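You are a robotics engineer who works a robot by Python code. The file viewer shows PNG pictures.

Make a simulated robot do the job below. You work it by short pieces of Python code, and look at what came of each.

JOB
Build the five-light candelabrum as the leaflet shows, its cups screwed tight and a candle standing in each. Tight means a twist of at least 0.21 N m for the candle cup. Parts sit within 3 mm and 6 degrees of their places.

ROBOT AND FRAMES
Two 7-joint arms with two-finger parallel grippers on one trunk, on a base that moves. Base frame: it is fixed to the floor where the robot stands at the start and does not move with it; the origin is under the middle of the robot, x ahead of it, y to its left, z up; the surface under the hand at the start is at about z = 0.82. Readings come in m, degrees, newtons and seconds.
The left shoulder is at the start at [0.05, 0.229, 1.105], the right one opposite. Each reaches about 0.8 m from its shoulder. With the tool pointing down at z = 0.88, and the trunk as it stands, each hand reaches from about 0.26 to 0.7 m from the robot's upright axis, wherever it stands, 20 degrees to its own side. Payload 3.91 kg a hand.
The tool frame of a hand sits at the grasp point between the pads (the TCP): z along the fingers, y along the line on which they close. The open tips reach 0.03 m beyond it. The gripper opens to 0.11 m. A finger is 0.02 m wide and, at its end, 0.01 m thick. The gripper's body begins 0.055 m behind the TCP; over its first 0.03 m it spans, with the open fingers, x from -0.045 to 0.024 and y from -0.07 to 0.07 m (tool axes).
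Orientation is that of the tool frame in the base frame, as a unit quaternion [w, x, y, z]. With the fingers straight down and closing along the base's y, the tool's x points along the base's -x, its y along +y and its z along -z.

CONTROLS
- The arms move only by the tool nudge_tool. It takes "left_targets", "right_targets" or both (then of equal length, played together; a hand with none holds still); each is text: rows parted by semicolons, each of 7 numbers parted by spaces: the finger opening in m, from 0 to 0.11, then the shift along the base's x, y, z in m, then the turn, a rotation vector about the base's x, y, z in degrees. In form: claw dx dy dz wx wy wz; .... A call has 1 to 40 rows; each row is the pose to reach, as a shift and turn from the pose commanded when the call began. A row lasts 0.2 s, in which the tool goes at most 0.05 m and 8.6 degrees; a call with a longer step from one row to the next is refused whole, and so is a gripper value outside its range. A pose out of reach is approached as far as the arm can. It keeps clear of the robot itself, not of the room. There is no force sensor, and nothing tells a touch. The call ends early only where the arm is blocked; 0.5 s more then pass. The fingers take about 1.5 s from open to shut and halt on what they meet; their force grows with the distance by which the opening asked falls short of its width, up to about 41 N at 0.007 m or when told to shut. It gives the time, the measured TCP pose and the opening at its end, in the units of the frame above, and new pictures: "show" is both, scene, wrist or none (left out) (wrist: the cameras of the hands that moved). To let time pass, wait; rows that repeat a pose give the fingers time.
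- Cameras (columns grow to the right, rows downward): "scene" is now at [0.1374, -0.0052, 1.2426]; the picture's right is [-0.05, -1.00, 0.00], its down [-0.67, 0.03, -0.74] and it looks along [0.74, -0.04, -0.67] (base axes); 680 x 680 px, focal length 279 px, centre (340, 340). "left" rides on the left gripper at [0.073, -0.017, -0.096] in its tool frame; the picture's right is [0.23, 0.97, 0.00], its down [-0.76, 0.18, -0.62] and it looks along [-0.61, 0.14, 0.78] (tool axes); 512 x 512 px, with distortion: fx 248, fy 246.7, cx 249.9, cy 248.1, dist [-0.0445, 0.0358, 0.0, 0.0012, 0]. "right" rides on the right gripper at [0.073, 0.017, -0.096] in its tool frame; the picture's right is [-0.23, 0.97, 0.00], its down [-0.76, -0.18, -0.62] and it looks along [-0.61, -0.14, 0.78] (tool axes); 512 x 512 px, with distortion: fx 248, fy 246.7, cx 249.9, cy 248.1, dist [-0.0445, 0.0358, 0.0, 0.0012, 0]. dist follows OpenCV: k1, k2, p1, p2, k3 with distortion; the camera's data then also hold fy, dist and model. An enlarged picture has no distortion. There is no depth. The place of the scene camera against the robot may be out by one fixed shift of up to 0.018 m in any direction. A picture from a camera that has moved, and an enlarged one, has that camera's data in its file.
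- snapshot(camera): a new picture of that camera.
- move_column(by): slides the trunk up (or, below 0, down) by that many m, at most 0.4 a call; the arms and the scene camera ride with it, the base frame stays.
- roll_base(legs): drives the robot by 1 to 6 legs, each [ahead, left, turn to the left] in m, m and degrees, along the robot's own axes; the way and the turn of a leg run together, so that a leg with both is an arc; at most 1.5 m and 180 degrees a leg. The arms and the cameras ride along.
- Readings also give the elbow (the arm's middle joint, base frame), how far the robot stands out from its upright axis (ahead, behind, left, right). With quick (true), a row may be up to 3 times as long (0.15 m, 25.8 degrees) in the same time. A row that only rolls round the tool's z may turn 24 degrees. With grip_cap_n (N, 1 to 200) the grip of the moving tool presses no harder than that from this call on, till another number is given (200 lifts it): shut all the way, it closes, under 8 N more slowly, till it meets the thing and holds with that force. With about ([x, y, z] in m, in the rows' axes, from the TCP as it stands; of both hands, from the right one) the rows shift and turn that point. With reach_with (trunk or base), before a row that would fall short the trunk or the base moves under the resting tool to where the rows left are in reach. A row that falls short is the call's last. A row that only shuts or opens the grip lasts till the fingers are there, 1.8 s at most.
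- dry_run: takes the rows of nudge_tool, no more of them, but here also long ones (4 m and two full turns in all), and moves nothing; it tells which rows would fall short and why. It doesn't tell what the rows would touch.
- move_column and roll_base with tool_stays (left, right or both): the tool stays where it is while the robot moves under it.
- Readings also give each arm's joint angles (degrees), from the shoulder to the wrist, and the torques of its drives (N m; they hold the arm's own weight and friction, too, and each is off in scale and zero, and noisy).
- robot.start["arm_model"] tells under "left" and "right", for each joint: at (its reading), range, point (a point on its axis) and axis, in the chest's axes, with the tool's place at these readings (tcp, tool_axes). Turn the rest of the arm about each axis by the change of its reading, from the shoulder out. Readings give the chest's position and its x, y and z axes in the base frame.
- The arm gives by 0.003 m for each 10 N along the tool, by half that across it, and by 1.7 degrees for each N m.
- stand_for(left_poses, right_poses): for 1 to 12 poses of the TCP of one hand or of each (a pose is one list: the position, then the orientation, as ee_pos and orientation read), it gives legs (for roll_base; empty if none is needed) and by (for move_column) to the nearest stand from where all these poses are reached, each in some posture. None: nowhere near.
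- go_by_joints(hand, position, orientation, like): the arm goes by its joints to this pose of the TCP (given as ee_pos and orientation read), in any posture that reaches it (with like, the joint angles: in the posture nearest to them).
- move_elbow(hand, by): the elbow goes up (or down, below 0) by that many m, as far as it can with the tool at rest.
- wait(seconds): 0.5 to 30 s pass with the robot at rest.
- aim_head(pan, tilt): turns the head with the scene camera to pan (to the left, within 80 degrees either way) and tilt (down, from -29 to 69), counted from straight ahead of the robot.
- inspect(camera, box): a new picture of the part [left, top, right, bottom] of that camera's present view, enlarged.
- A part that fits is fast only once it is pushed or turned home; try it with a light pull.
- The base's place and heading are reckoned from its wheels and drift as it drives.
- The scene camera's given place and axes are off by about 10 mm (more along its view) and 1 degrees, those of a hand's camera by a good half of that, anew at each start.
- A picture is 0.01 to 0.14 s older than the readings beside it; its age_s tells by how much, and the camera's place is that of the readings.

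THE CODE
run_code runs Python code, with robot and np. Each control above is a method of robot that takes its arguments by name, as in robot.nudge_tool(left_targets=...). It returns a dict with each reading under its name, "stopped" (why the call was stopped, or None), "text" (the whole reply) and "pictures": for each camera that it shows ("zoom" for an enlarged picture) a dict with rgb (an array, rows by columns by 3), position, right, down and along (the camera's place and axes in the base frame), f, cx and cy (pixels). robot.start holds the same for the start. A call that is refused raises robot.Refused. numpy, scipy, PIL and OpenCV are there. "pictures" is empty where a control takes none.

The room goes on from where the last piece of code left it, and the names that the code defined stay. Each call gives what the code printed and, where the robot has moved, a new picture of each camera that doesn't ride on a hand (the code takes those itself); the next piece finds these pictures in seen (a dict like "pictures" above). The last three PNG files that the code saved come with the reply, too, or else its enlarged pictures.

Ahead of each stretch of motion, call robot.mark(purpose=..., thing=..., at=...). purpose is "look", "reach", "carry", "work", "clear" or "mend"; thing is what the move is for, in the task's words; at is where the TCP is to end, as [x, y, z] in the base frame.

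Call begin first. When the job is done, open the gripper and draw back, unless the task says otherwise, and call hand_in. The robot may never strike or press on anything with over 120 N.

Request:
begin()

```text
The code runs in /workdir/runs/start0.
time: 0.0
left_ee_pos: [0.3379, 0.2434, 1.0996]
left_orientation: [0.0, -0.001, 1.0, 0.0]
left_opening: 0.11
left_joint angles: [103.7, 58.9, -67.6, 119.5, -65.1, 115.2, -112.3]
left_joint torques: [9.44, -1.23, 4.53, -2.04, 0.06, -0.01, -0.01]
left_elbow: [0.2176, 0.4848, 1.1553]
right_ee_pos: [0.44, -0.4808, 1.0861]
right_orientation: [0.0, -0.001, 1.0, 0.0]
right_opening: 0.11
right_joint angles: [121.2, -7.7, 100.3, 79.4, 58.7, 90.6, 110.9]
right_joint torques: [13.35, -2.28, -4.79, -3.32, -0.08, -0.01, 0.06]
right_elbow: [0.317, -0.2072, 1.2616]
trunk travel left (down, up): [-0.325, 0.178]
robot x, y, heading: [-0.0016, 0.0034, -0.1]
stands out: [0.485, 0.295, 0.552, 0.551]
chest position: [0.0009, 0.0004, 1.1042]
chest axes: [[1.0, 0.0, 0.0], [0.0, 1.0, 0.0], [0.0, 0.0, 1.0]]
head pan, tilt: [-2.7, 42.0]
at 0 s; pictures: scene
```

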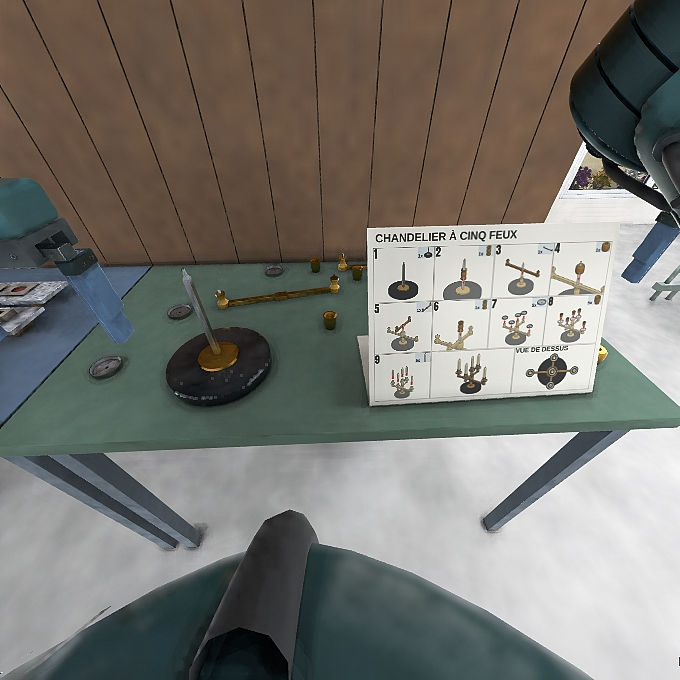

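```python
r=robot.inspect(camera="scene", box=[360,215,625,415])
print(r['text'])
print(robot.start.keys())
from PIL import Image
def sv(p,n): Image.fromarray(p['rgb']).save(n)
sv(r['pictures']['zoom'],'a.png')
r=robot.inspect(camera="scene", box=[70,230,370,430])
sv(r['pictures']['zoom'],'b.png')
```

```text
2.57 times; it has an f, cx and cy of its own
dict_keys(['stopped', 'text', 'time', 'left_ee_pos', 'left_orientation', 'left_opening', 'left_joint angles', 'left_joint torques', 'left_elbow', 'right_ee_pos', 'right_orientation', 'right_opening', 'right_joint angles', 'right_joint torques', 'right_elbow', 'trunk travel left (down, up)', 'robot x, y, heading', 'stands out', 'chest position', 'chest axes', 'head pan, tilt', 'pictures', 'arm_model'])
at 0 s; pictures: a.png, b.png
```

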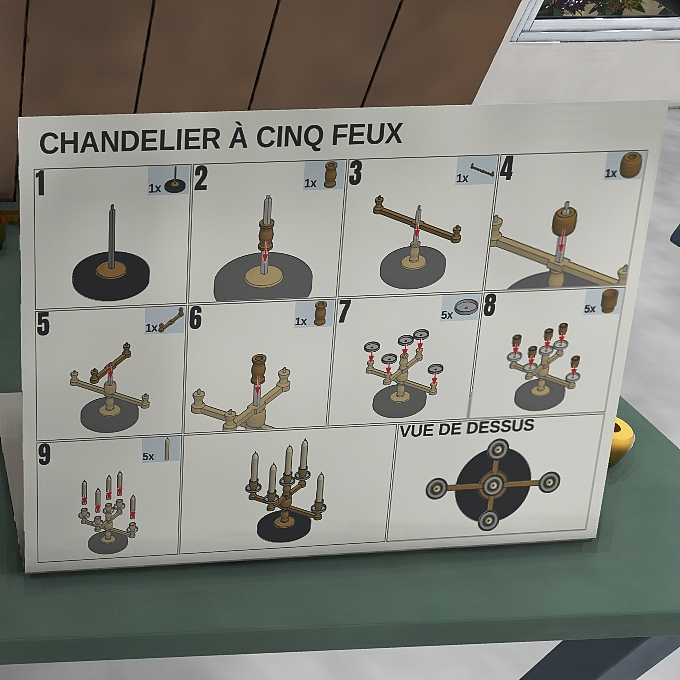

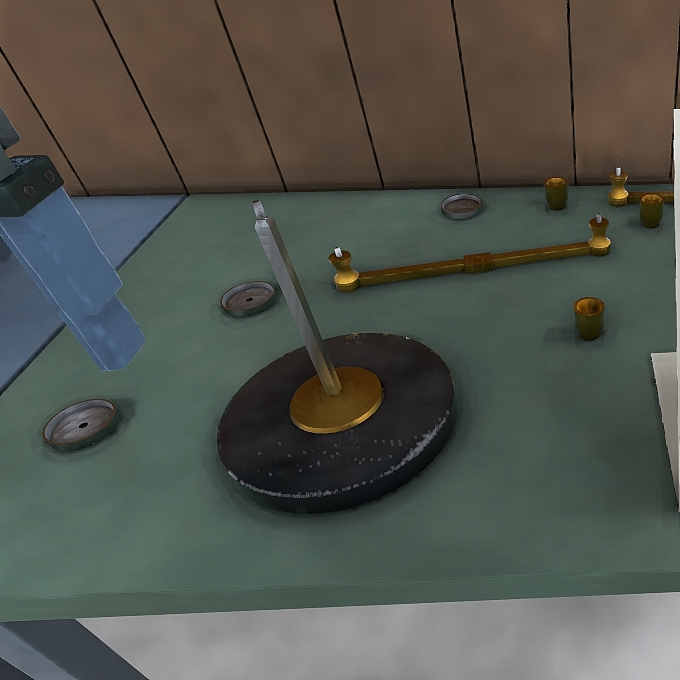

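```python
for n,b in [('a',[370,240,490,360]),('b',[490,236,610,356]),('c',[365,300,495,410])]:
    r=robot.inspect(camera="scene", box=b)
    print(r['text'])
    sv(r['pictures']['zoom'],n+'.png')
```

```text
5.67 times; it has an f, cx and cy of its own
5.67 times; it has an f, cx and cy of its own
5.23 times; it has an f, cx and cy of its own
at 0 s; pictures: a.png, b.png, c.png
```

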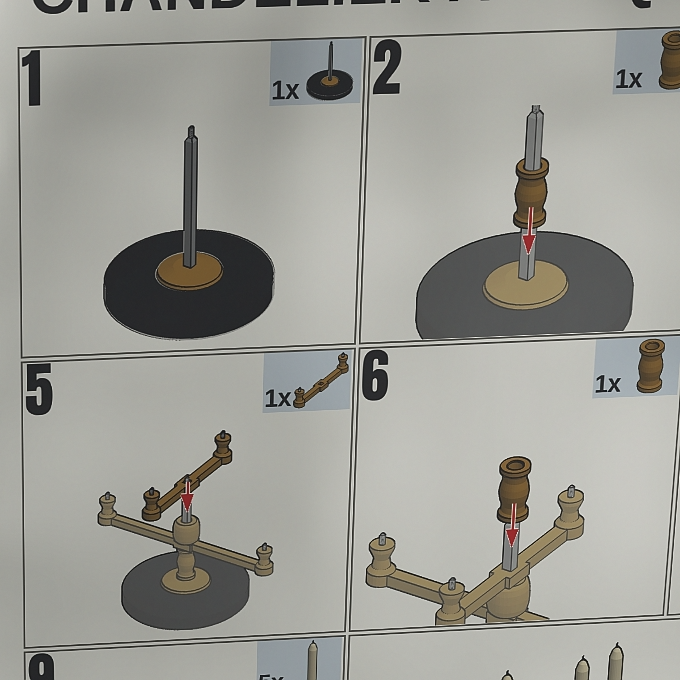

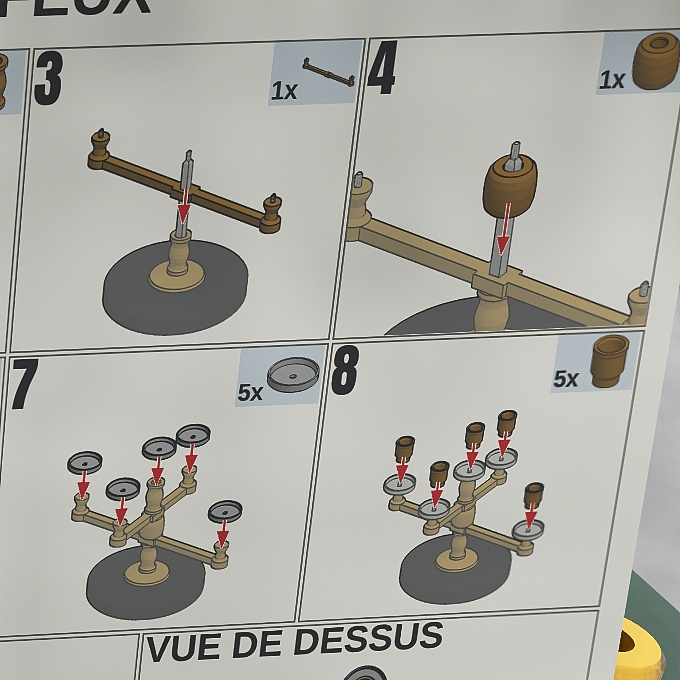

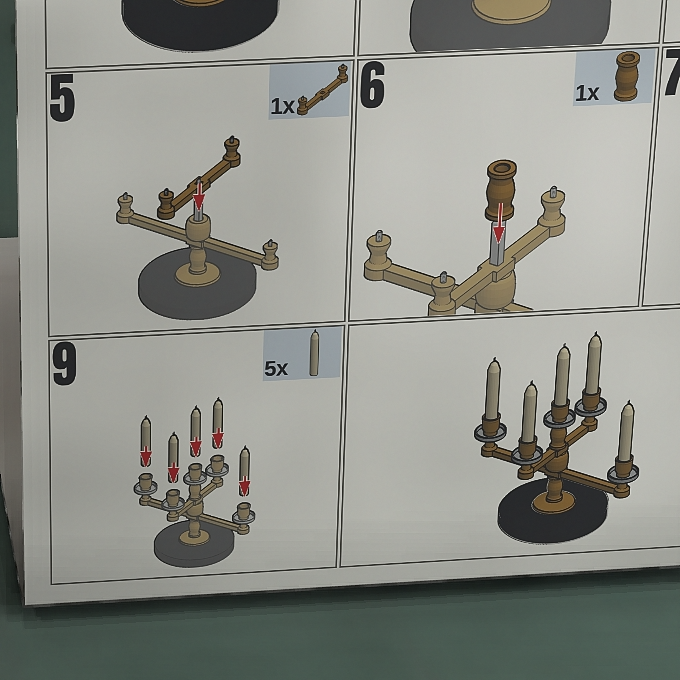

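```python
r=robot.inspect(camera="scene", box=[495,295,610,410])
sv(r['pictures']['zoom'],'a.png')
L0=robot.snapshot(camera='left')['pictures']['left']; sv(L0,'b.png')
R0=robot.snapshot(camera='right')['pictures']['right']; sv(R0,'c.png')
print({k:v for k,v in L0.items() if k!='rgb'})
print({k:v for k,v in R0.items() if k!='rgb'})
print({k:v for k,v in robot.start['pictures']['scene'].items() if k!='rgb'})
print(robot.start['arm_model'])
```

```text
{'position': array([0.2657, 0.2277, 1.1951]), 'right': array([-2.282e-01,  9.736e-01,  2.000e-04]), 'down': array([0.7611, 0.1782, 0.6237]), 'along': array([ 0.6071,  0.1424, -0.7817]), 'f': 248.0, 'cx': 249.9, 'cy': 248.1, 'fy': 246.7, 'dist': array([-0.0445,  0.0358,  0.    ,  0.0012,  0.    ]), 'model': 'radial', 'age_s': 0.114}
{'position': array([ 0.3677, -0.4628,  1.1812]), 'right': array([ 0.2269,  0.9739, -0.0012]), 'down': array([ 0.7609, -0.1764,  0.6244]), 'along': array([ 0.608 , -0.1426, -0.781 ]), 'f': 248.0, 'cx': 249.9, 'cy': 248.1, 'fy': 246.7, 'dist': array([-0.0445,  0.0358,  0.    ,  0.0012,  0.    ]), 'model': 'radial', 'age_s': 0.109}
{'position': array([ 0.1374, -0.0052,  1.2426]), 'right': array([-0.0477, -0.9989,  0.    ]), 'down': array([-0.6678,  0.0319, -0.7437]), 'along': array([ 0.7428, -0.0355, -0.6686]), 'f': 279.2, 'cx': 340.0, 'cy': 340.0, 'age_s': 0.128}
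{'left': {'at': [103.7, 58.87, -67.61, 119.48, -65.11, 115.16, -112.26], 'range': [[-66.0, 170.0], [-23.0, 147.0], [-147.0, 147.0], [2.0, 144.0], [-164.0, 164.0], [-115.0, 115.0], [-172.0, 172.0]], 'point': [[0.05, 0.1646, 0.0], [0.05, 0.229, 0.0], [0.0967, 0.3086, 0.0114], [0.2193, 0.4848, 0.0491], [0.2677, 0.4146, 0.0975], [0.3378, 0.2438, 0.1842], [0.3378, 0.2438, 0.1292]], 'axis': [[0.0, -1.0, 0.0], [-0.2368, 0.0, 0.9716], [-0.5023, -0.856, -0.1224], [0.5357, -0.1969, -0.8211], [-0.3437, 0.8374, -0.4251], [0.9251, 0.3797, -0.0001], [0.0002, -0.0001, 1.0]], 'slides': [False, False, False, False, False, False, False], 'tcp': [0.3378, 0.2438, -0.0058], 'tool_axes': [[-1.0, -0.001, 0.0002], [-0.001, 1.0, 0.0001], [-0.0002, 0.0001, -1.0]]}, 'right': {'at': [121.18, -7.7, 100.32, 79.37, 58.69, 90.59, 110.91], 'range': [[-66.0, 170.0], [-23.0, 147.0], [-147.0, 147.0], [2.0, 144.0], [-164.0, 164.0], [-115.0, 115.0], [-172.0, 172.0]], 'point': [[0.05, -0.1646, 0.0], [0.05, -0.229, 0.0], [0.1288, -0.2165, 0.0477], [0.3169, -0.207, 0.1574], [0.3672, -0.2904, 0.1688], [0.4404, -0.4808, 0.1711], [0.4404, -0.4808, 0.1161]], 'axis': [[0.0, -1.0, 0.0], [0.5177, 0.0, -0.8555], [0.8478, 0.1339, 0.5131], [0.4888, 0.1776, -0.8541], [0.3584, -0.9335, 0.011], [0.9336, 0.3584, 0.0005], [0.0007, -0.0006, -1.0]], 'slides': [False, False, False, False, False, False, False], 'tcp': [0.4405, -0.4809, -0.0189], 'tool_axes': [[-1.0, -0.0017, -0.0007], [-0.0017, 1.0, -0.0006], [0.0007, -0.0006, -1.0]]}}
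at 0 s; pictures: a.png, b.png, c.png
```

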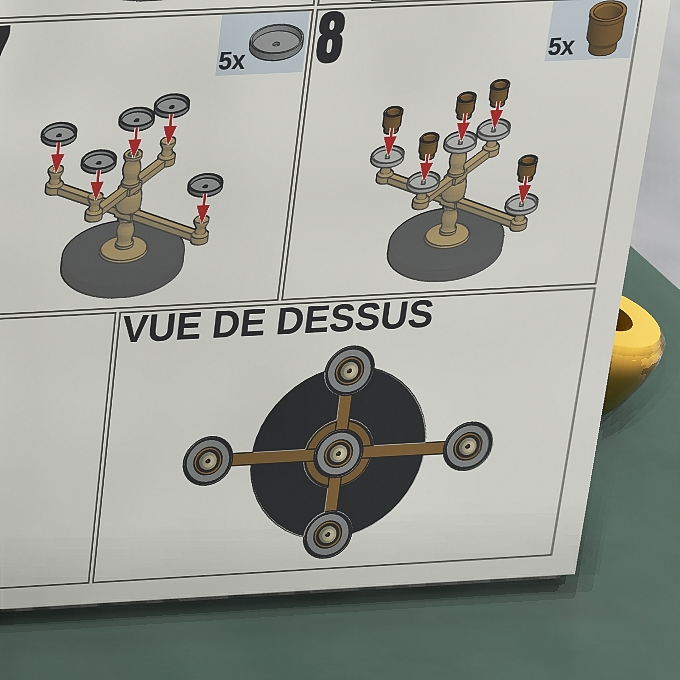

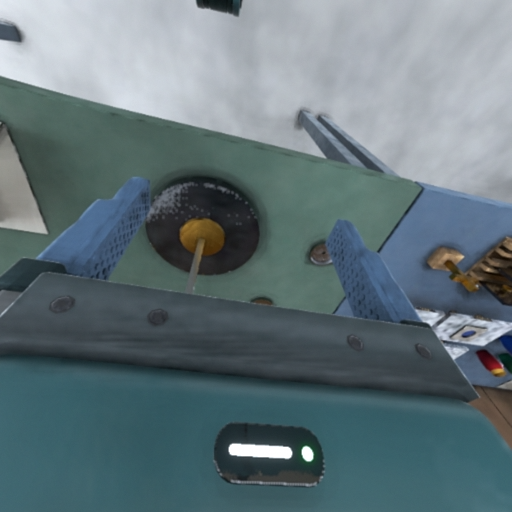

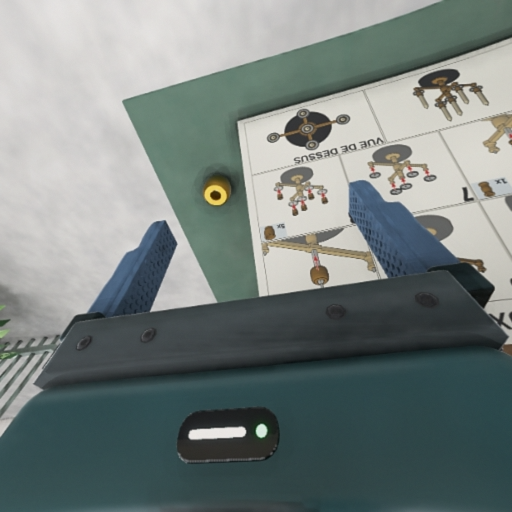

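```python
import cv2
from scipy.spatial.transform import Rotation as Rot
np.set_printoptions(precision=4,suppress=True)
def ray(p,u,v):
    if 'dist' in p and p.get('dist') is not None:
        K=np.array([[p['f'],0,p['cx']],[0,p['fy'],p['cy']],[0,0,1.]])
        x,y=cv2.undistortPointsIter(np.array([[[u,v]]],float),K,np.array(p['dist'],float),None,None,(cv2.TERM_CRITERIA_COUNT|cv2.TERM_CRITERIA_EPS,50,1e-9))[0,0]
    else:
        x=(u-p['cx'])/p['f']; y=(v-p['cy'])/p.get('fy',p['f'])
    d=np.array(p['along'])+x*np.array(p['right'])+y*np.array(p['down'])
    return d/np.linalg.norm(d)
def onz(p,u,v,z):
    d=ray(p,u,v); o=np.array(p['position'])
    return o+d*(z-o[2])/d[2]
def proj(p,X):
    X=np.atleast_2d(np.array(X,float))-np.array(p['position'])
    x=X@np.array(p['right']); y=X@np.array(p['down']); z=X@np.array(p['along'])
    x=x/z;y=y/z
    if 'dist' in p and p.get('dist') is not None:
        k1,k2,p1,p2,k3=p['dist']; r2=x*x+y*y
        rad=1+k1*r2+k2*r2**2+k3*r2**3
        x,y=x*rad+2*p1*x*y+p2*(r2+2*x*x), y*rad+p1*(r2+2*y*y)+2*p2*x*y
    return np.squeeze(np.stack([p['cx']+p['f']*x,p['cy']+p.get('fy',p['f'])*y],1))
S0=robot.start['pictures']['scene']
for n,uv in dict(base=(218,368),pan1=(106,368),pan2=(180,312),pan3=(274,271),barL=(223,305),barR=(335,292),cup1=(330,327),cup2=(315,270),cup3=(357,278),bar2=(342,270),leafBL=(370,405),leafBR=(594,393),leafbackL=(358,337),tabFL=(0,447),tabFR=(679,420),tabBL=(152,265),tabB=(350,262),tabR=(604,338),barrel=(600,360)).items():
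    print(n,onz(S0,*uv,0.82))
print(onz(R0,216,190,0.85), onz(R0,123,100,0.82), onz(R0,238,120,0.82),onz(R0,217,303,0.82))
print(onz(L0,202,236,0.845), onz(L0,320,254,0.82),onz(L0,420,184,0.82),onz(L0,47,234,0.82),onz(L0,5,123,0.82))
r=robot.inspect(camera="scene", box=[255,235,375,355]); sv(r['pictures']['zoom'],'a.png')
r=robot.inspect(camera="scene", box=[150,255,290,410]); sv(r['pictures']['zoom'],'b.png')
```

```text
base [0.5336 0.2246 0.82  ]
pan1 [0.5444 0.4525 0.82  ]
pan2 [0.7329 0.3745 0.82  ]
pan3 [0.9386 0.1628 0.82  ]
barL [0.7591 0.2732 0.82  ]
barR [ 0.8083 -0.0232  0.82  ]
cup1 [ 0.6544 -0.006   0.82  ]
cup2 [0.939  0.0351 0.82  ]
cup3 [ 0.883 -0.092  0.82 ]
bar2 [ 0.9349 -0.0496  0.82  ]
leafBL [ 0.4297 -0.0732  0.82  ]
leafBR [ 0.4362 -0.4948  0.82  ]
leafbackL [ 0.6152 -0.0693  0.82  ]
tabFL [0.3789 0.5236 0.82  ]
tabFR [ 0.374  -0.5992  0.82  ]
tabBL [0.9976 0.5614 0.82  ]
tabB [ 0.9881 -0.0787  0.82  ]
tabR [ 0.585  -0.6298  0.82  ]
barrel [ 0.5182 -0.5692  0.82  ]
[ 0.5093 -0.5465  0.85  ] [ 0.3758 -0.6314  0.82  ] [ 0.4322 -0.4946  0.82  ] [ 0.7887 -0.6383  0.82  ]
[0.5302 0.2041 0.845 ] [0.54   0.4344 0.82  ] [0.3643 0.5335 0.82  ] [ 0.6109 -0.0832  0.82  ] [ 0.4181 -0.0841  0.82  ]
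at 0 s; pictures: a.png, b.png
```

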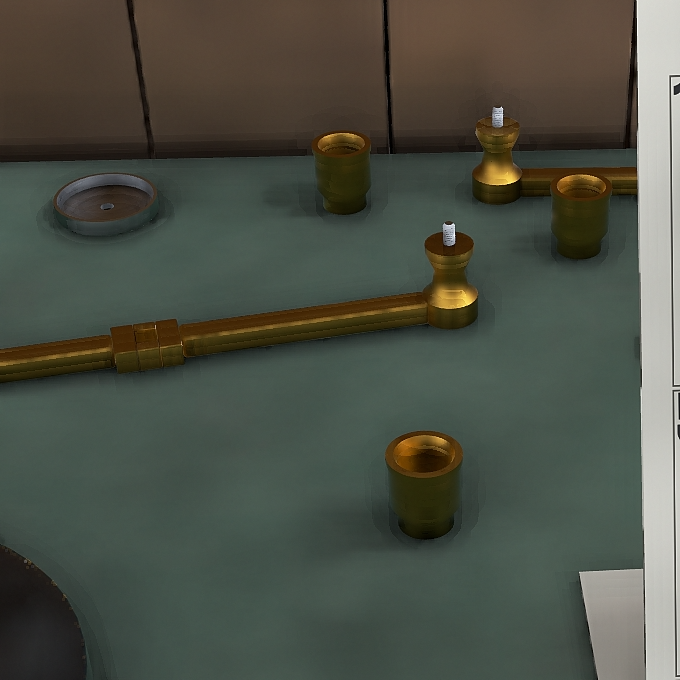

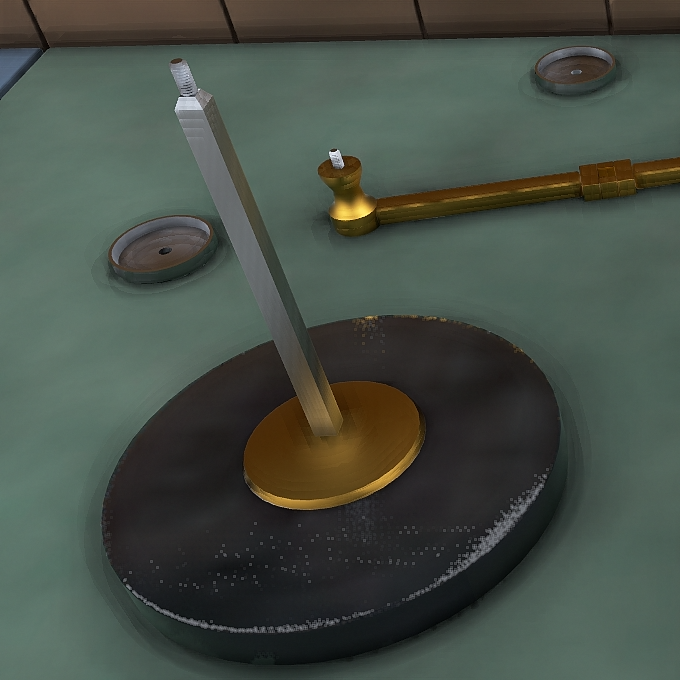

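```python
def ony(p,u,v,y):
    d=ray(p,u,v); o=np.array(p['position'])
    return o+d*(y-o[1])/d[1]
def onx(p,u,v,x):
    d=ray(p,u,v); o=np.array(p['position'])
    return o+d*(x-o[0])/d[0]
def tri(obs):
    A=np.zeros((3,3));b=np.zeros(3);L=[]
    for p,u,v in obs:
        d=ray(p,u,v);o=np.array(p['position']);M=np.eye(3)-np.outer(d,d);A+=M;b+=M@o;L.append((M,o))
    X=np.linalg.solve(A,b)
    return X,[round(float(np.linalg.norm(M@(X-o))),4) for M,o in L]
print('leaf top R',ony(S0,621,221,-0.495),'L',ony(S0,367,228,-0.073))
print('rod top',onx(S0,184,268,0.533), 'rod foot',onx(S0,217,354,0.533))
print('legs',onz(S0,190,545,0),onz(S0,490,528,0),onz(S0,168,548,0))
print(tri([(S0,217,354),(L0,202,240)]), tri([(S0,106,368),(L0,323,254)]), tri([(S0,594,393),(R0,238,120)]), tri([(S0,358,337),(L0,47,234)]),tri([(S0,370,405),(L0,5,123)]))
q=[0,0,1,0]
for P in [[0.935,0.16,0.83],[0.935,0.035,0.845]]:
    r=robot.stand_for(left_poses=[P+q]); print(r['text'])
r=robot.stand_for(right_poses=[[0.93,-0.15,0.83]+q]); print(r['text'])
```

```text
leaf top R [ 0.5924 -0.495   1.0793] L [ 0.6082 -0.073   1.0693]
rod top [0.533  0.2109 1.0423] rod foot [0.533  0.2148 0.8602]
legs [0.4219 0.5314 0.    ] [ 0.4217 -0.5904  0.    ] [0.4166 0.6083 0.    ]
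(array([0.5171, 0.2066, 0.8744]), [0.0009, 0.0009]) (array([0.5215, 0.4268, 0.8438]), [0.0001, 0.0001]) (array([ 0.4336, -0.4937,  0.8214]), [0.0018, 0.0018]) (array([ 0.5921, -0.0662,  0.8405]), [0.0, 0.0]) (array([ 0.4121, -0.0687,  0.841 ]), [0.0026, 0.0026])
legs: [[0.15, 0.075, 0.0], [0.0, 0.0, -60.0]]
by: -0.1
legs: [[0.15, 0.0, 0.0], [0.0, 0.0, -60.0]]
by: 0.0
legs: [[0.15, -0.075, 0.0], [0.0, 0.0, 60.0]]
by: -0.1
at 0 s; pictures: scene
```

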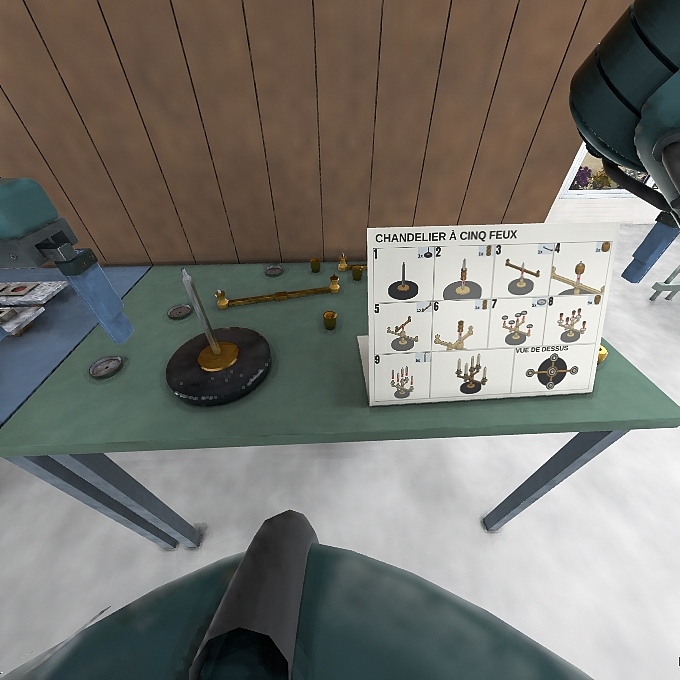

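```python
robot.mark(purpose="look",thing="parts behind the leaflet",at=[0.57,-0.36,1.256])
r=robot.move_column(by=0.17); print(r['text'])
r=robot.roll_base(legs=[[0.13,0.12,0]]); print(r['text'])
S1=r['pictures']['scene']
L1=robot.snapshot(camera='left')['pictures']['left']; sv(L1,'b.png')
R1=robot.snapshot(camera='right')['pictures']['right']; sv(R1,'c.png')
```

```text
time: 2.7
left_ee_pos: [0.3385, 0.2439, 1.2688]
left_orientation: [0.0, -0.001, 1.0, 0.0]
left_opening: 0.11
left_joint angles: [103.5, 58.9, -67.5, 119.5, -65.2, 115.1, -112.3]
left_joint torques: [9.9, -1.68, 4.7, -2.35, 0.14, 0.09, 0.0]
left_elbow: [0.2195, 0.4829, 1.3257]
right_ee_pos: [0.4411, -0.481, 1.2556]
right_orientation: [0.0, -0.001, 1.0, 0.0]
right_opening: 0.11
right_joint angles: [121.2, -7.7, 100.5, 79.4, 58.7, 90.5, 110.9]
right_joint torques: [13.58, -2.48, -5.36, -3.29, -0.13, 0.12, 0.11]
right_elbow: [0.3142, -0.2067, 1.4316]
trunk travel left (down, up): [-0.495, 0.008]
robot x, y, heading: [-0.0016, 0.0034, -0.1]
stands out: [0.486, 0.295, 0.552, 0.551]
chest position: [0.0002, -0.0002, 1.2747]
chest axes: [[1.0, 0.0, -0.0001], [0.0, 1.0, 0.0], [0.0001, 0.0, 1.0]]
head pan, tilt: [-2.7, 42.0]
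time: 4.8
left_ee_pos: [0.4654, 0.3686, 1.2678]
left_orientation: [0.0, -0.001, 1.0, 0.0]
left_opening: 0.11
left_joint angles: [103.6, 58.9, -67.5, 119.5, -65.2, 115.2, -112.2]
left_joint torques: [9.54, -1.59, 4.54, -2.15, 0.1, 0.0, -0.04]
left_elbow: [0.3451, 0.6088, 1.3255]
right_ee_pos: [0.5697, -0.3565, 1.256]
right_orientation: [0.0, -0.002, 1.0, 0.0]
right_opening: 0.11
right_joint angles: [121.2, -7.6, 100.4, 79.4, 58.7, 90.5, 110.9]
right_joint torques: [13.33, -2.46, -5.26, -3.09, -0.09, 0.05, 0.1]
right_elbow: [0.4461, -0.0839, 1.4348]
trunk travel left (down, up): [-0.495, 0.008]
robot x, y, heading: [0.1278, 0.1231, 0.2]
stands out: [0.486, 0.295, 0.553, 0.551]
chest position: [0.1298, 0.1236, 1.2763]
chest axes: [[1.0, 0.0024, -0.0003], [-0.0024, 1.0, -0.0005], [0.0003, 0.0005, 1.0]]
head pan, tilt: [-2.7, 42.0]
at 5 s; pictures: scene, b.png, c.png
```

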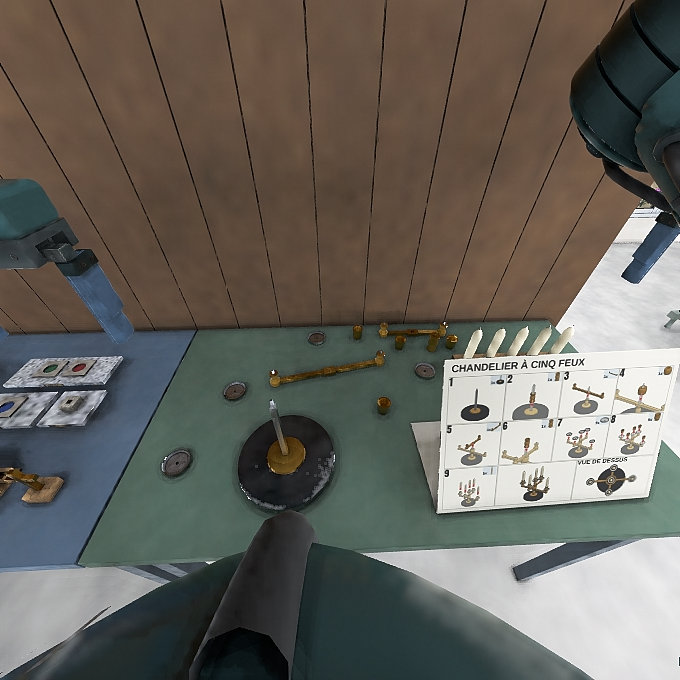

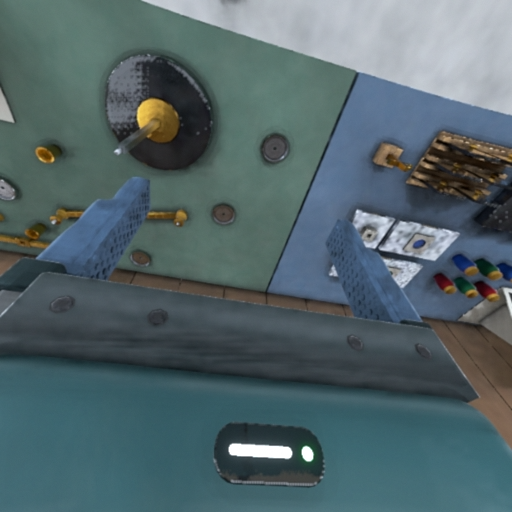

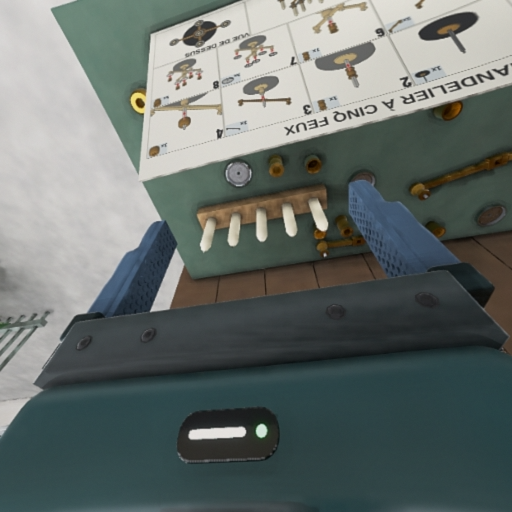

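```python
Z1=robot.inspect(camera="scene", box=[365,295,485,415])['pictures']['zoom']; sv(Z1,'a.png')
Z2=robot.inspect(camera="right", box=[190,120,380,290])['pictures']['zoom']; sv(Z2,'b.png')
Z3=robot.inspect(camera="left", box=[100,60,220,180])['pictures']['zoom']; sv(Z3,'c.png')
print({k:v for k,v in Z2.items() if k!='rgb'},Z2['rgb'].shape)
```

```text
{'position': array([ 0.4958, -0.3403,  1.3525]), 'right': array([ 0.2235,  0.9748, -0.0019]), 'down': array([ 0.7618, -0.1734,  0.6241]), 'along': array([ 0.608 , -0.1409, -0.7814]), 'f': 660.2, 'cx': 161.5, 'cy': 372.9, 'age_s': 0.132} (512, 512, 3)
at 5 s; pictures: a.png, b.png, c.png
```

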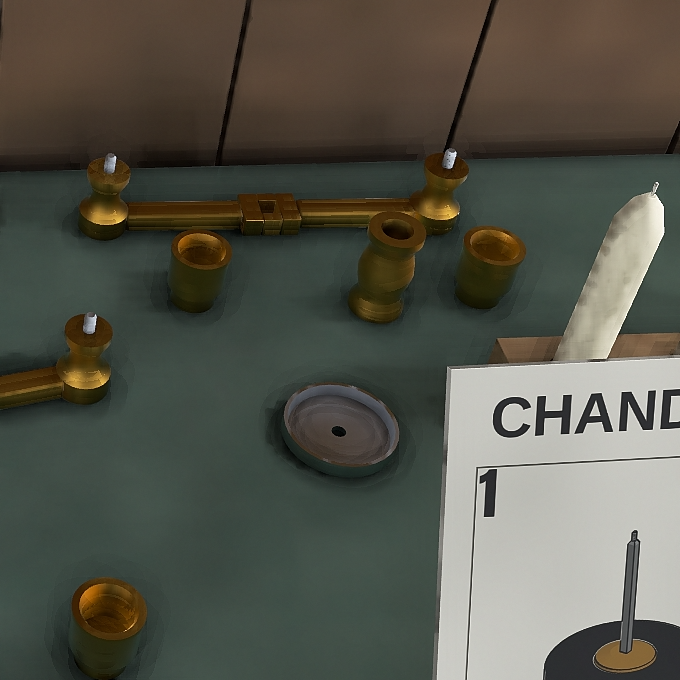

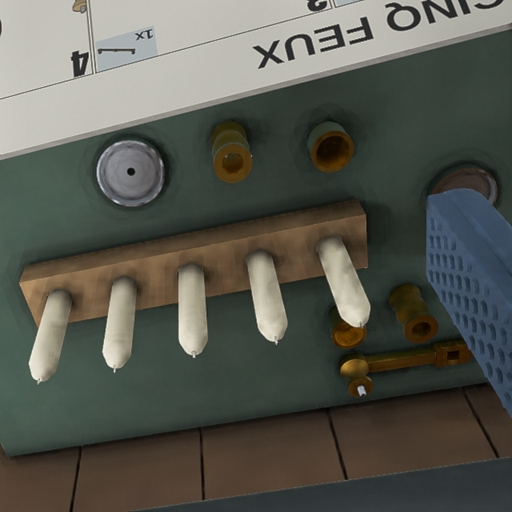

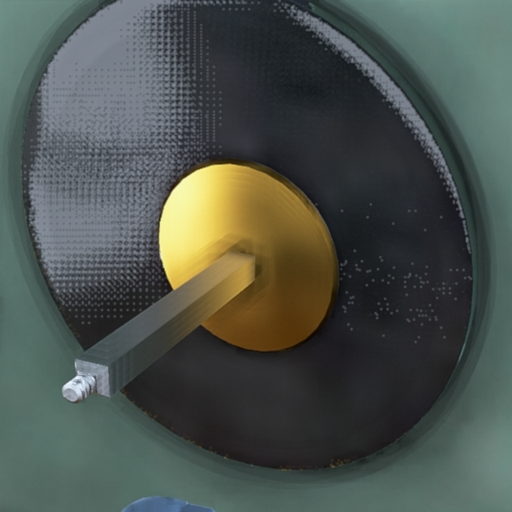

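```python
print('spA foot',onz(Z1,375,305,0.82),'top',ray(Z1,397,229))
print('spA top tri',tri([(Z1,397,229),(Z2,422,327)]))
print('cup4 top tri',tri([(Z1,494,245),(Z2,350,334)]))
print('bar2 R stud',tri([(Z1,451,150),(Z2,363,394)]))
print('bar2 hole',tri([(Z1,269,204),(Z2,454,355)]))
print('candle1 tip',tri([(Z1,657,183),(Z2,364,330)]))
for n,uv,z in [('pan5',(131,172),0.822),('spB top',(233,163),0.88),('spB foot',(230,137),0.82),('cup5',(332,151),0.857),('c1',(331,245),0.845),('c2',(260,260),0.845),('c3',(191,273),0.845),('c4',(124,287),0.845),('c5',(60,299),0.845)]:
    print(n,onz(Z2,*uv,z))
print('pan4',onz(Z1,339,431,0.822),'cup1',onz(Z1,108,610,0.857),'cup3',onz(Z1,201,249,0.857))
print('rod top',tri([(S1,271,401),(Z3,72,394)]))
for P in [[1.0,0.1,0.86],[1.05,0.1,0.86],[1.1,0.1,0.86]]:
    r=robot.stand_for(right_poses=[P+q]); print(P,r['text'])
PP=[[0.93,-0.14,0.852],[0.72,-0.35,0.87],[0.51,-0.55,0.86],[0.53,0.21,1.15],[0.78,0.125,0.852],[0.93,0.035,0.86]]
r=robot.stand_for(right_poses=[p+q for p in PP]); print(r['text'])
r=robot.dry_run(right_targets="0.08 0.1 0.1 0 0 0 0; 0.08 0.15 0.0 -0.38 0 0 0"); print(r['text'], r.keys())
```

```text
spA foot [ 0.8714 -0.1897  0.82  ] top [ 0.6987 -0.3547 -0.6213]
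spA top tri (array([ 0.8723, -0.1906,  0.8718]), [0.0016, 0.0016])
cup4 top tri (array([ 0.8801, -0.2497,  0.8521]), [0.0009, 0.0009])
bar2 R stud (array([ 0.9438, -0.2436,  0.8666]), [0.001, 0.001])
bar2 hole (array([ 0.9439, -0.1473,  0.8314]), [0.0005, 0.0005])
candle1 tip (array([ 0.7909, -0.2605,  0.9673]), [0.0012, 0.0012])
pan5 [ 0.6956 -0.413   0.822 ]
spB top [ 0.6838 -0.3308  0.88  ]
spB foot [ 0.6861 -0.3285  0.82  ]
cup5 [ 0.7005 -0.2558  0.857 ]
c1 [ 0.7869 -0.2599  0.845 ]
c2 [ 0.7877 -0.3208  0.845 ]
c3 [ 0.7871 -0.3815  0.845 ]
c4 [ 0.7878 -0.4425  0.845 ]
c5 [ 0.7871 -0.5021  0.845 ]
pan4 [ 0.7807 -0.1447  0.822 ] cup1 [ 0.6556 -0.0049  0.857 ] cup3 [ 0.8799 -0.091   0.857 ]
rod top (array([0.5256, 0.2124, 1.0563]), [0.001, 0.001])
[1.0, 0.1, 0.86] legs: None
by: None
[1.05, 0.1, 0.86] legs: None
by: None
[1.1, 0.1, 0.86] legs: None
by: None
legs: [[0.0, -0.225, 0.0], [0.0, 0.0, 90.0]]
by: -0.2
right hand would fall short: row 2 (row 2: the arm is stretched; short by 0.039 m and 0.0 degrees; the last pose is in reach with the trunk moved by -0.1 m; with reach_with the robot looks for a place from which the rows are in reach) dict_keys(['stopped', 'text', 'right hand would fall short', 'pictures'])
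at 5 s; pictures: scene
```

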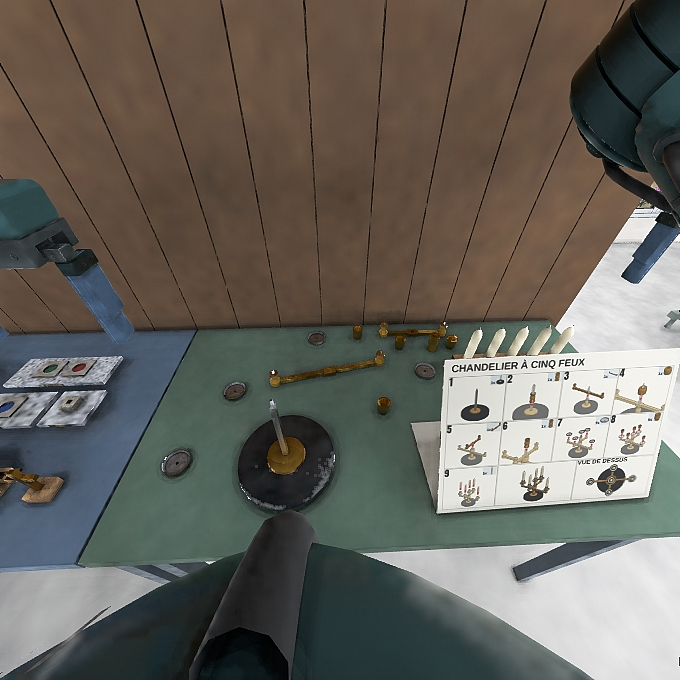

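```python
Z4=robot.inspect(camera="scene", box=[0,160,200,360])['pictures']['zoom']; sv(Z4,'a.png')
Z5=robot.inspect(camera="scene", box=[400,0,680,290])['pictures']['zoom']; sv(Z5,'b.png')
Z6=robot.inspect(camera="scene", box=[220,390,350,520])['pictures']['zoom']; sv(Z6,'c.png')
# wall: vertical plank seams seen from both stands
def seam(p,a,b):
    n=np.cross(ray(p,*a),ray(p,*b)); n[2]=0; return n/np.linalg.norm(n), np.array(p['position'])
def seamxy(s1,s2):
    A=np.array([s1[0][:2],s2[0][:2]]); b=np.array([s1[0][:2]@s1[1][:2],s2[0][:2]@s2[1][:2]]); return np.linalg.solve(A,b)
for u0 in [152,214,268,323]: print('S0',u0,onz(S0,u0,264,0.82))
for uv in [(155,330),(197,329),(229,328),(274,327),(321,326),(369,324),(418,323),(466,322),(551,320)]: print('S1',uv,onz(S1,*uv,0.82))
for uv in [(73,486),(203,463),(345,453)]: print('R',uv,onz(Z2,*uv,0.82))
for uv in [(8,456),(79,447),(201,427),(330,408),(466,387)]: print('R edge',uv,onz(Z2,*uv,0.82))
```

```text
S0 152 [1.0047 0.5645 0.82  ]
S0 214 [0.9951 0.3634 0.82  ]
S0 268 [0.9867 0.1883 0.82  ]
S0 323 [0.9782 0.0099 0.82  ]
S1 (155, 330) [1.001  0.6965 0.82  ]
S1 (197, 329) [1.0001 0.5596 0.82  ]
S1 (229, 328) [1.0006 0.4548 0.82  ]
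S1 (274, 327) [0.9992 0.3057 0.82  ]
S1 (321, 326) [0.9975 0.1486 0.82  ]
S1 (369, 324) [ 1.001  -0.0139  0.82  ]
S1 (418, 323) [ 0.9989 -0.1814  0.82  ]
S1 (466, 322) [ 0.997  -0.3468  0.82  ]
S1 (551, 320) [ 0.9948 -0.6442  0.82  ]
R (73, 486) [ 1.0554 -0.5782  0.82  ]
R (203, 463) [ 1.051  -0.4193  0.82  ]
R (345, 453) [ 1.0708 -0.2581  0.82  ]
R edge (8, 456) [ 0.99   -0.6355  0.82  ]
R edge (79, 447) [ 0.9942 -0.5516  0.82  ]
R edge (201, 427) [ 0.9943 -0.4109  0.82  ]
R edge (330, 408) [ 0.9976 -0.2701  0.82  ]
R edge (466, 387) [ 0.9995 -0.1291  0.82  ]
at 5 s; pictures: a.png, b.png, c.png
```

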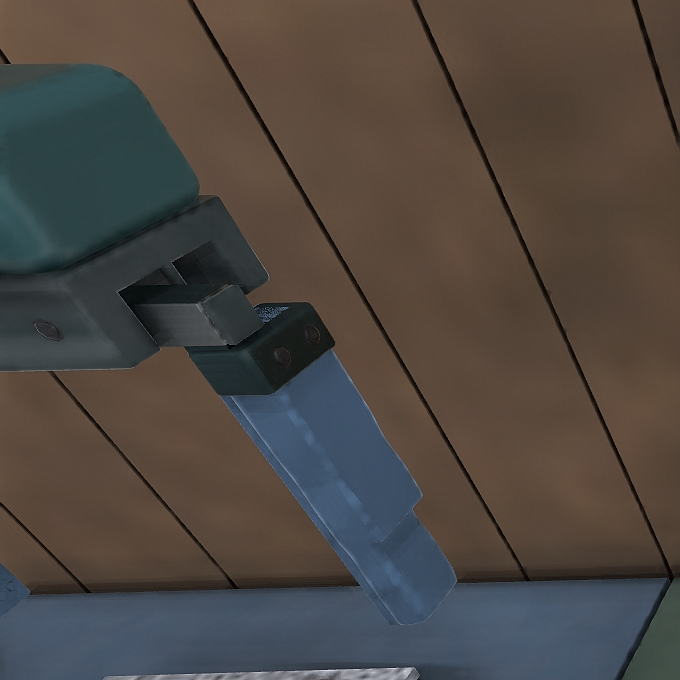

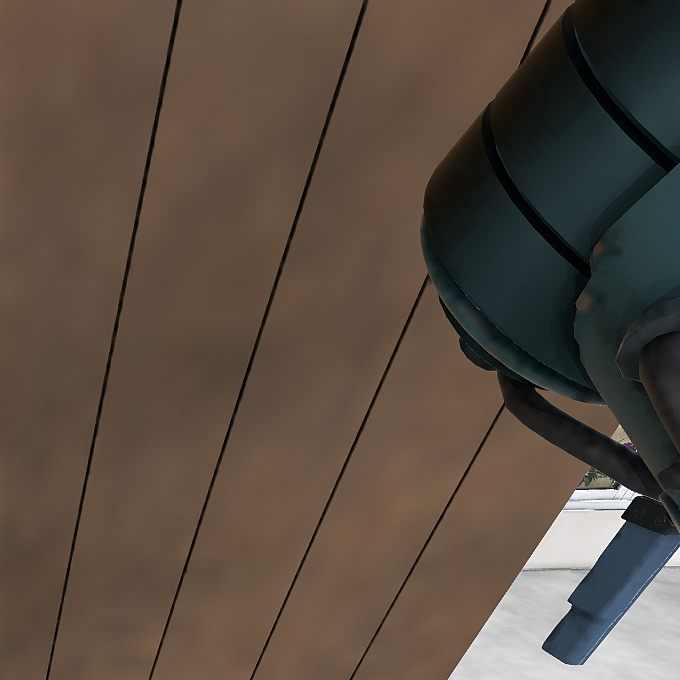

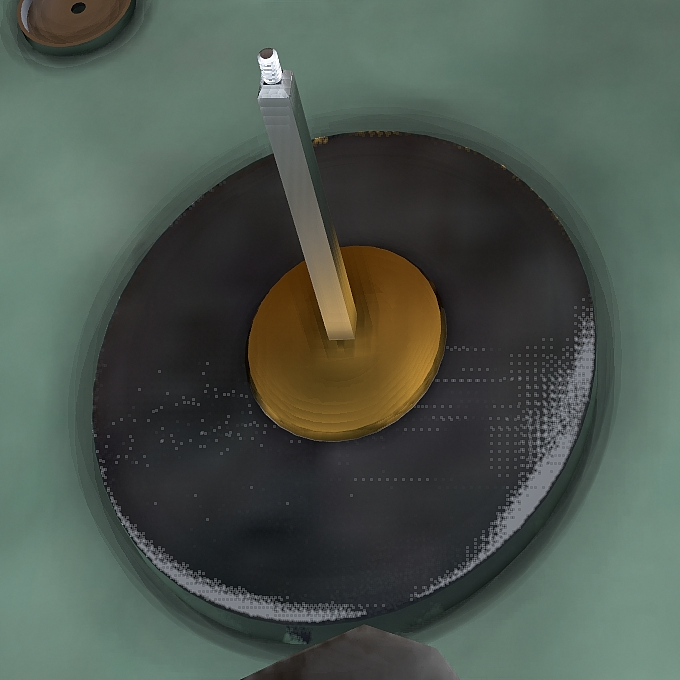

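```python
from scipy.optimize import least_squares
AM=robot.start['arm_model']
def rotm(a,th):
    a=np.array(a,float); a=a/np.linalg.norm(a)
    K=np.array([[0,-a[2],a[1]],[a[2],0,-a[0]],[-a[1],a[0],0]])
    return np.eye(3)+np.sin(th)*K+(1-np.cos(th))*K@K
def Rz(d): return rotm([0,0,1],np.radians(d))
def fk(h,qd,jac=False):
    m=AM[h]; R=np.eye(3); t=np.zeros(3); P=[];A=[]
    for i in range(7):
        a=np.array(m['axis'][i]);p=np.array(m['point'][i])
        P.append(R@p+t);A.append(R@a)
        Ri=rotm(a,np.radians(qd[i]-m['at'][i]))
        t=R@(p-Ri@p)+t; R=R@Ri
    tcp=R@np.array(m['tcp'])+t; Rt=R@np.array(m['tool_axes']).T
    if jac:
        J=np.array([np.r_[np.cross(A[i],tcp-P[i]),A[i]] for i in range(7)]).T
        return tcp,Rt,np.array(P),J
    return tcp,Rt,np.array(P)
def q2R(q): return Rot.from_quat([q[1],q[2],q[3],q[0]]).as_matrix()
def R2q(R):
    x,y,z,w=Rot.from_matrix(R).as_quat(); return [float(w),float(x),float(y),float(z)]
RD=np.diag([-1.,1,-1])
def tool(yaw,tilt=0):
    # yaw: heading of the fingers' lean; camera on the upper/front side. yaw=180,tilt=0 is the start pose
    return Rz(yaw)@rotm([0,1,0],np.radians(-tilt))@np.diag([1.,-1,-1])
print(tool(180),tool(0,60))
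t,Rt,P=fk('right',[121.2,-7.6,100.4,79.4,58.7,90.5,110.9]); print(t,Rt,P)
for qq in [[0,0,0,2,0,0,0],[90,0,0,2,0,0,0],[90,0,0,90,0,0,0],[90,0,90,90,0,0,0],[90,0,90,90,0,45,0],[0,90,0,2,0,0,0]]:
    t,Rt,P=fk('right',qq); print(qq,'el',P[3],'wr',P[5],'tcp',t,'x',Rt[:,0],np.linalg.norm(P[5]-P[1]))
```

```text
[[-1.  0.  0.]
 [ 0.  1.  0.]
 [ 0.  0. -1.]] [[ 0.5    0.     0.866]
 [ 0.    -1.     0.   ]
 [ 0.866  0.    -0.5  ]]
[ 0.4403 -0.4814 -0.0194] [[-1.     -0.0007  0.0015]
 [-0.0007  1.      0.0003]
 [-0.0015  0.0003 -1.    ]] [[ 0.05   -0.1646  0.    ]
 [ 0.05   -0.229   0.    ]
 [ 0.1288 -0.2167  0.0477]
 [ 0.3169 -0.2075  0.1575]
 [ 0.3671 -0.291   0.1687]
 [ 0.4401 -0.4815  0.1706]
 [ 0.4401 -0.4815  0.1156]]
[0, 0, 0, 2, 0, 0, 0] el [ 0.0701 -0.2289 -0.31  ] wr [ 0.0606 -0.2291 -0.6105] tcp [ 0.0672 -0.2291 -0.8004] x [-0.9994  0.0001 -0.0348] 0.6106031385924948
[90, 0, 0, 2, 0, 0, 0] el [ 0.36   -0.2289  0.0201] wr [ 0.6605 -0.2291  0.0106] tcp [ 0.8504 -0.2291  0.0172] x [ 0.0348  0.0001 -0.9994] 0.6106031385924949
[90, 0, 0, 90, 0, 0, 0] el [ 0.36   -0.2289  0.0201] wr [ 0.38   -0.2291  0.3201] tcp [ 0.38   -0.2291  0.5101] x [ 1.     -0.0001 -0.0001] 0.4597313062699763
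[90, 0, 90, 90, 0, 0, 0] el [ 0.36   -0.249   0.0001] wr [ 0.38   -0.549  -0.0001] tcp [ 0.3799 -0.739  -0.0001] x [1.     0.0001 0.    ] 0.4596887118063777
[90, 0, 90, 90, 0, 45, 0] el [ 0.36   -0.249   0.0001] wr [ 0.38   -0.549  -0.0001] tcp [ 0.2456 -0.6834 -0.0001] x [ 0.7072 -0.7071 -0.    ] 0.4596887118063777
[0, 90, 0, 2, 0, 0, 0] el [ 0.0701 -0.539  -0.0001] wr [ 0.0606 -0.8395  0.0001] tcp [ 0.0672 -1.0294  0.0001] x [-0.9994 -0.0348 -0.0001] 0.610603138592495
at 5 s; pictures: none, as the robot has not moved
```

```python
for h in ['right','left']:
    t,Rt,P,J=fk(h,[0]*7,True); print(h,t,Rt,P,J[3:].T)
```

```text
right [ 0.0501 -0.2291 -0.8   ] [[-1.      0.0001 -0.0001]
 [ 0.0001  1.     -0.    ]
 [ 0.0001 -0.     -1.    ]] [[ 0.05   -0.1646  0.    ]
 [ 0.05   -0.229   0.    ]
 [ 0.05   -0.229  -0.093 ]
 [ 0.0701 -0.2289 -0.31  ]
 [ 0.0501 -0.229  -0.406 ]
 [ 0.0501 -0.2291 -0.61  ]
 [ 0.0501 -0.2291 -0.665 ]] [[ 0.     -1.      0.    ]
 [-0.9999  0.      0.    ]
 [ 0.0001 -0.0001 -1.    ]
 [-0.0001 -1.      0.0001]
 [ 0.     -0.0001 -1.    ]
 [-0.0002 -1.      0.0001]
 [-0.0001 -0.     -1.    ]]
left [ 0.05   0.229 -0.8  ] [[-1.     -0.      0.    ]
 [-0.      1.      0.0001]
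 [-0.      0.0001 -1.    ]] [[ 0.05    0.1646  0.    ]
 [ 0.05    0.229   0.    ]
 [ 0.05    0.229  -0.093 ]
 [ 0.07    0.229  -0.31  ]
 [ 0.05    0.229  -0.406 ]
 [ 0.05    0.229  -0.61  ]
 [ 0.05    0.229  -0.665 ]] [[ 0.     -1.      0.    ]
 [ 1.      0.     -0.    ]
 [ 0.0001  0.      1.    ]
 [-0.     -1.     -0.    ]
 [ 0.0001 -0.0001  1.    ]
 [ 0.     -1.     -0.    ]
 [-0.     -0.0001  1.    ]]
at 5 s; pictures: none, as the robot has not moved
```

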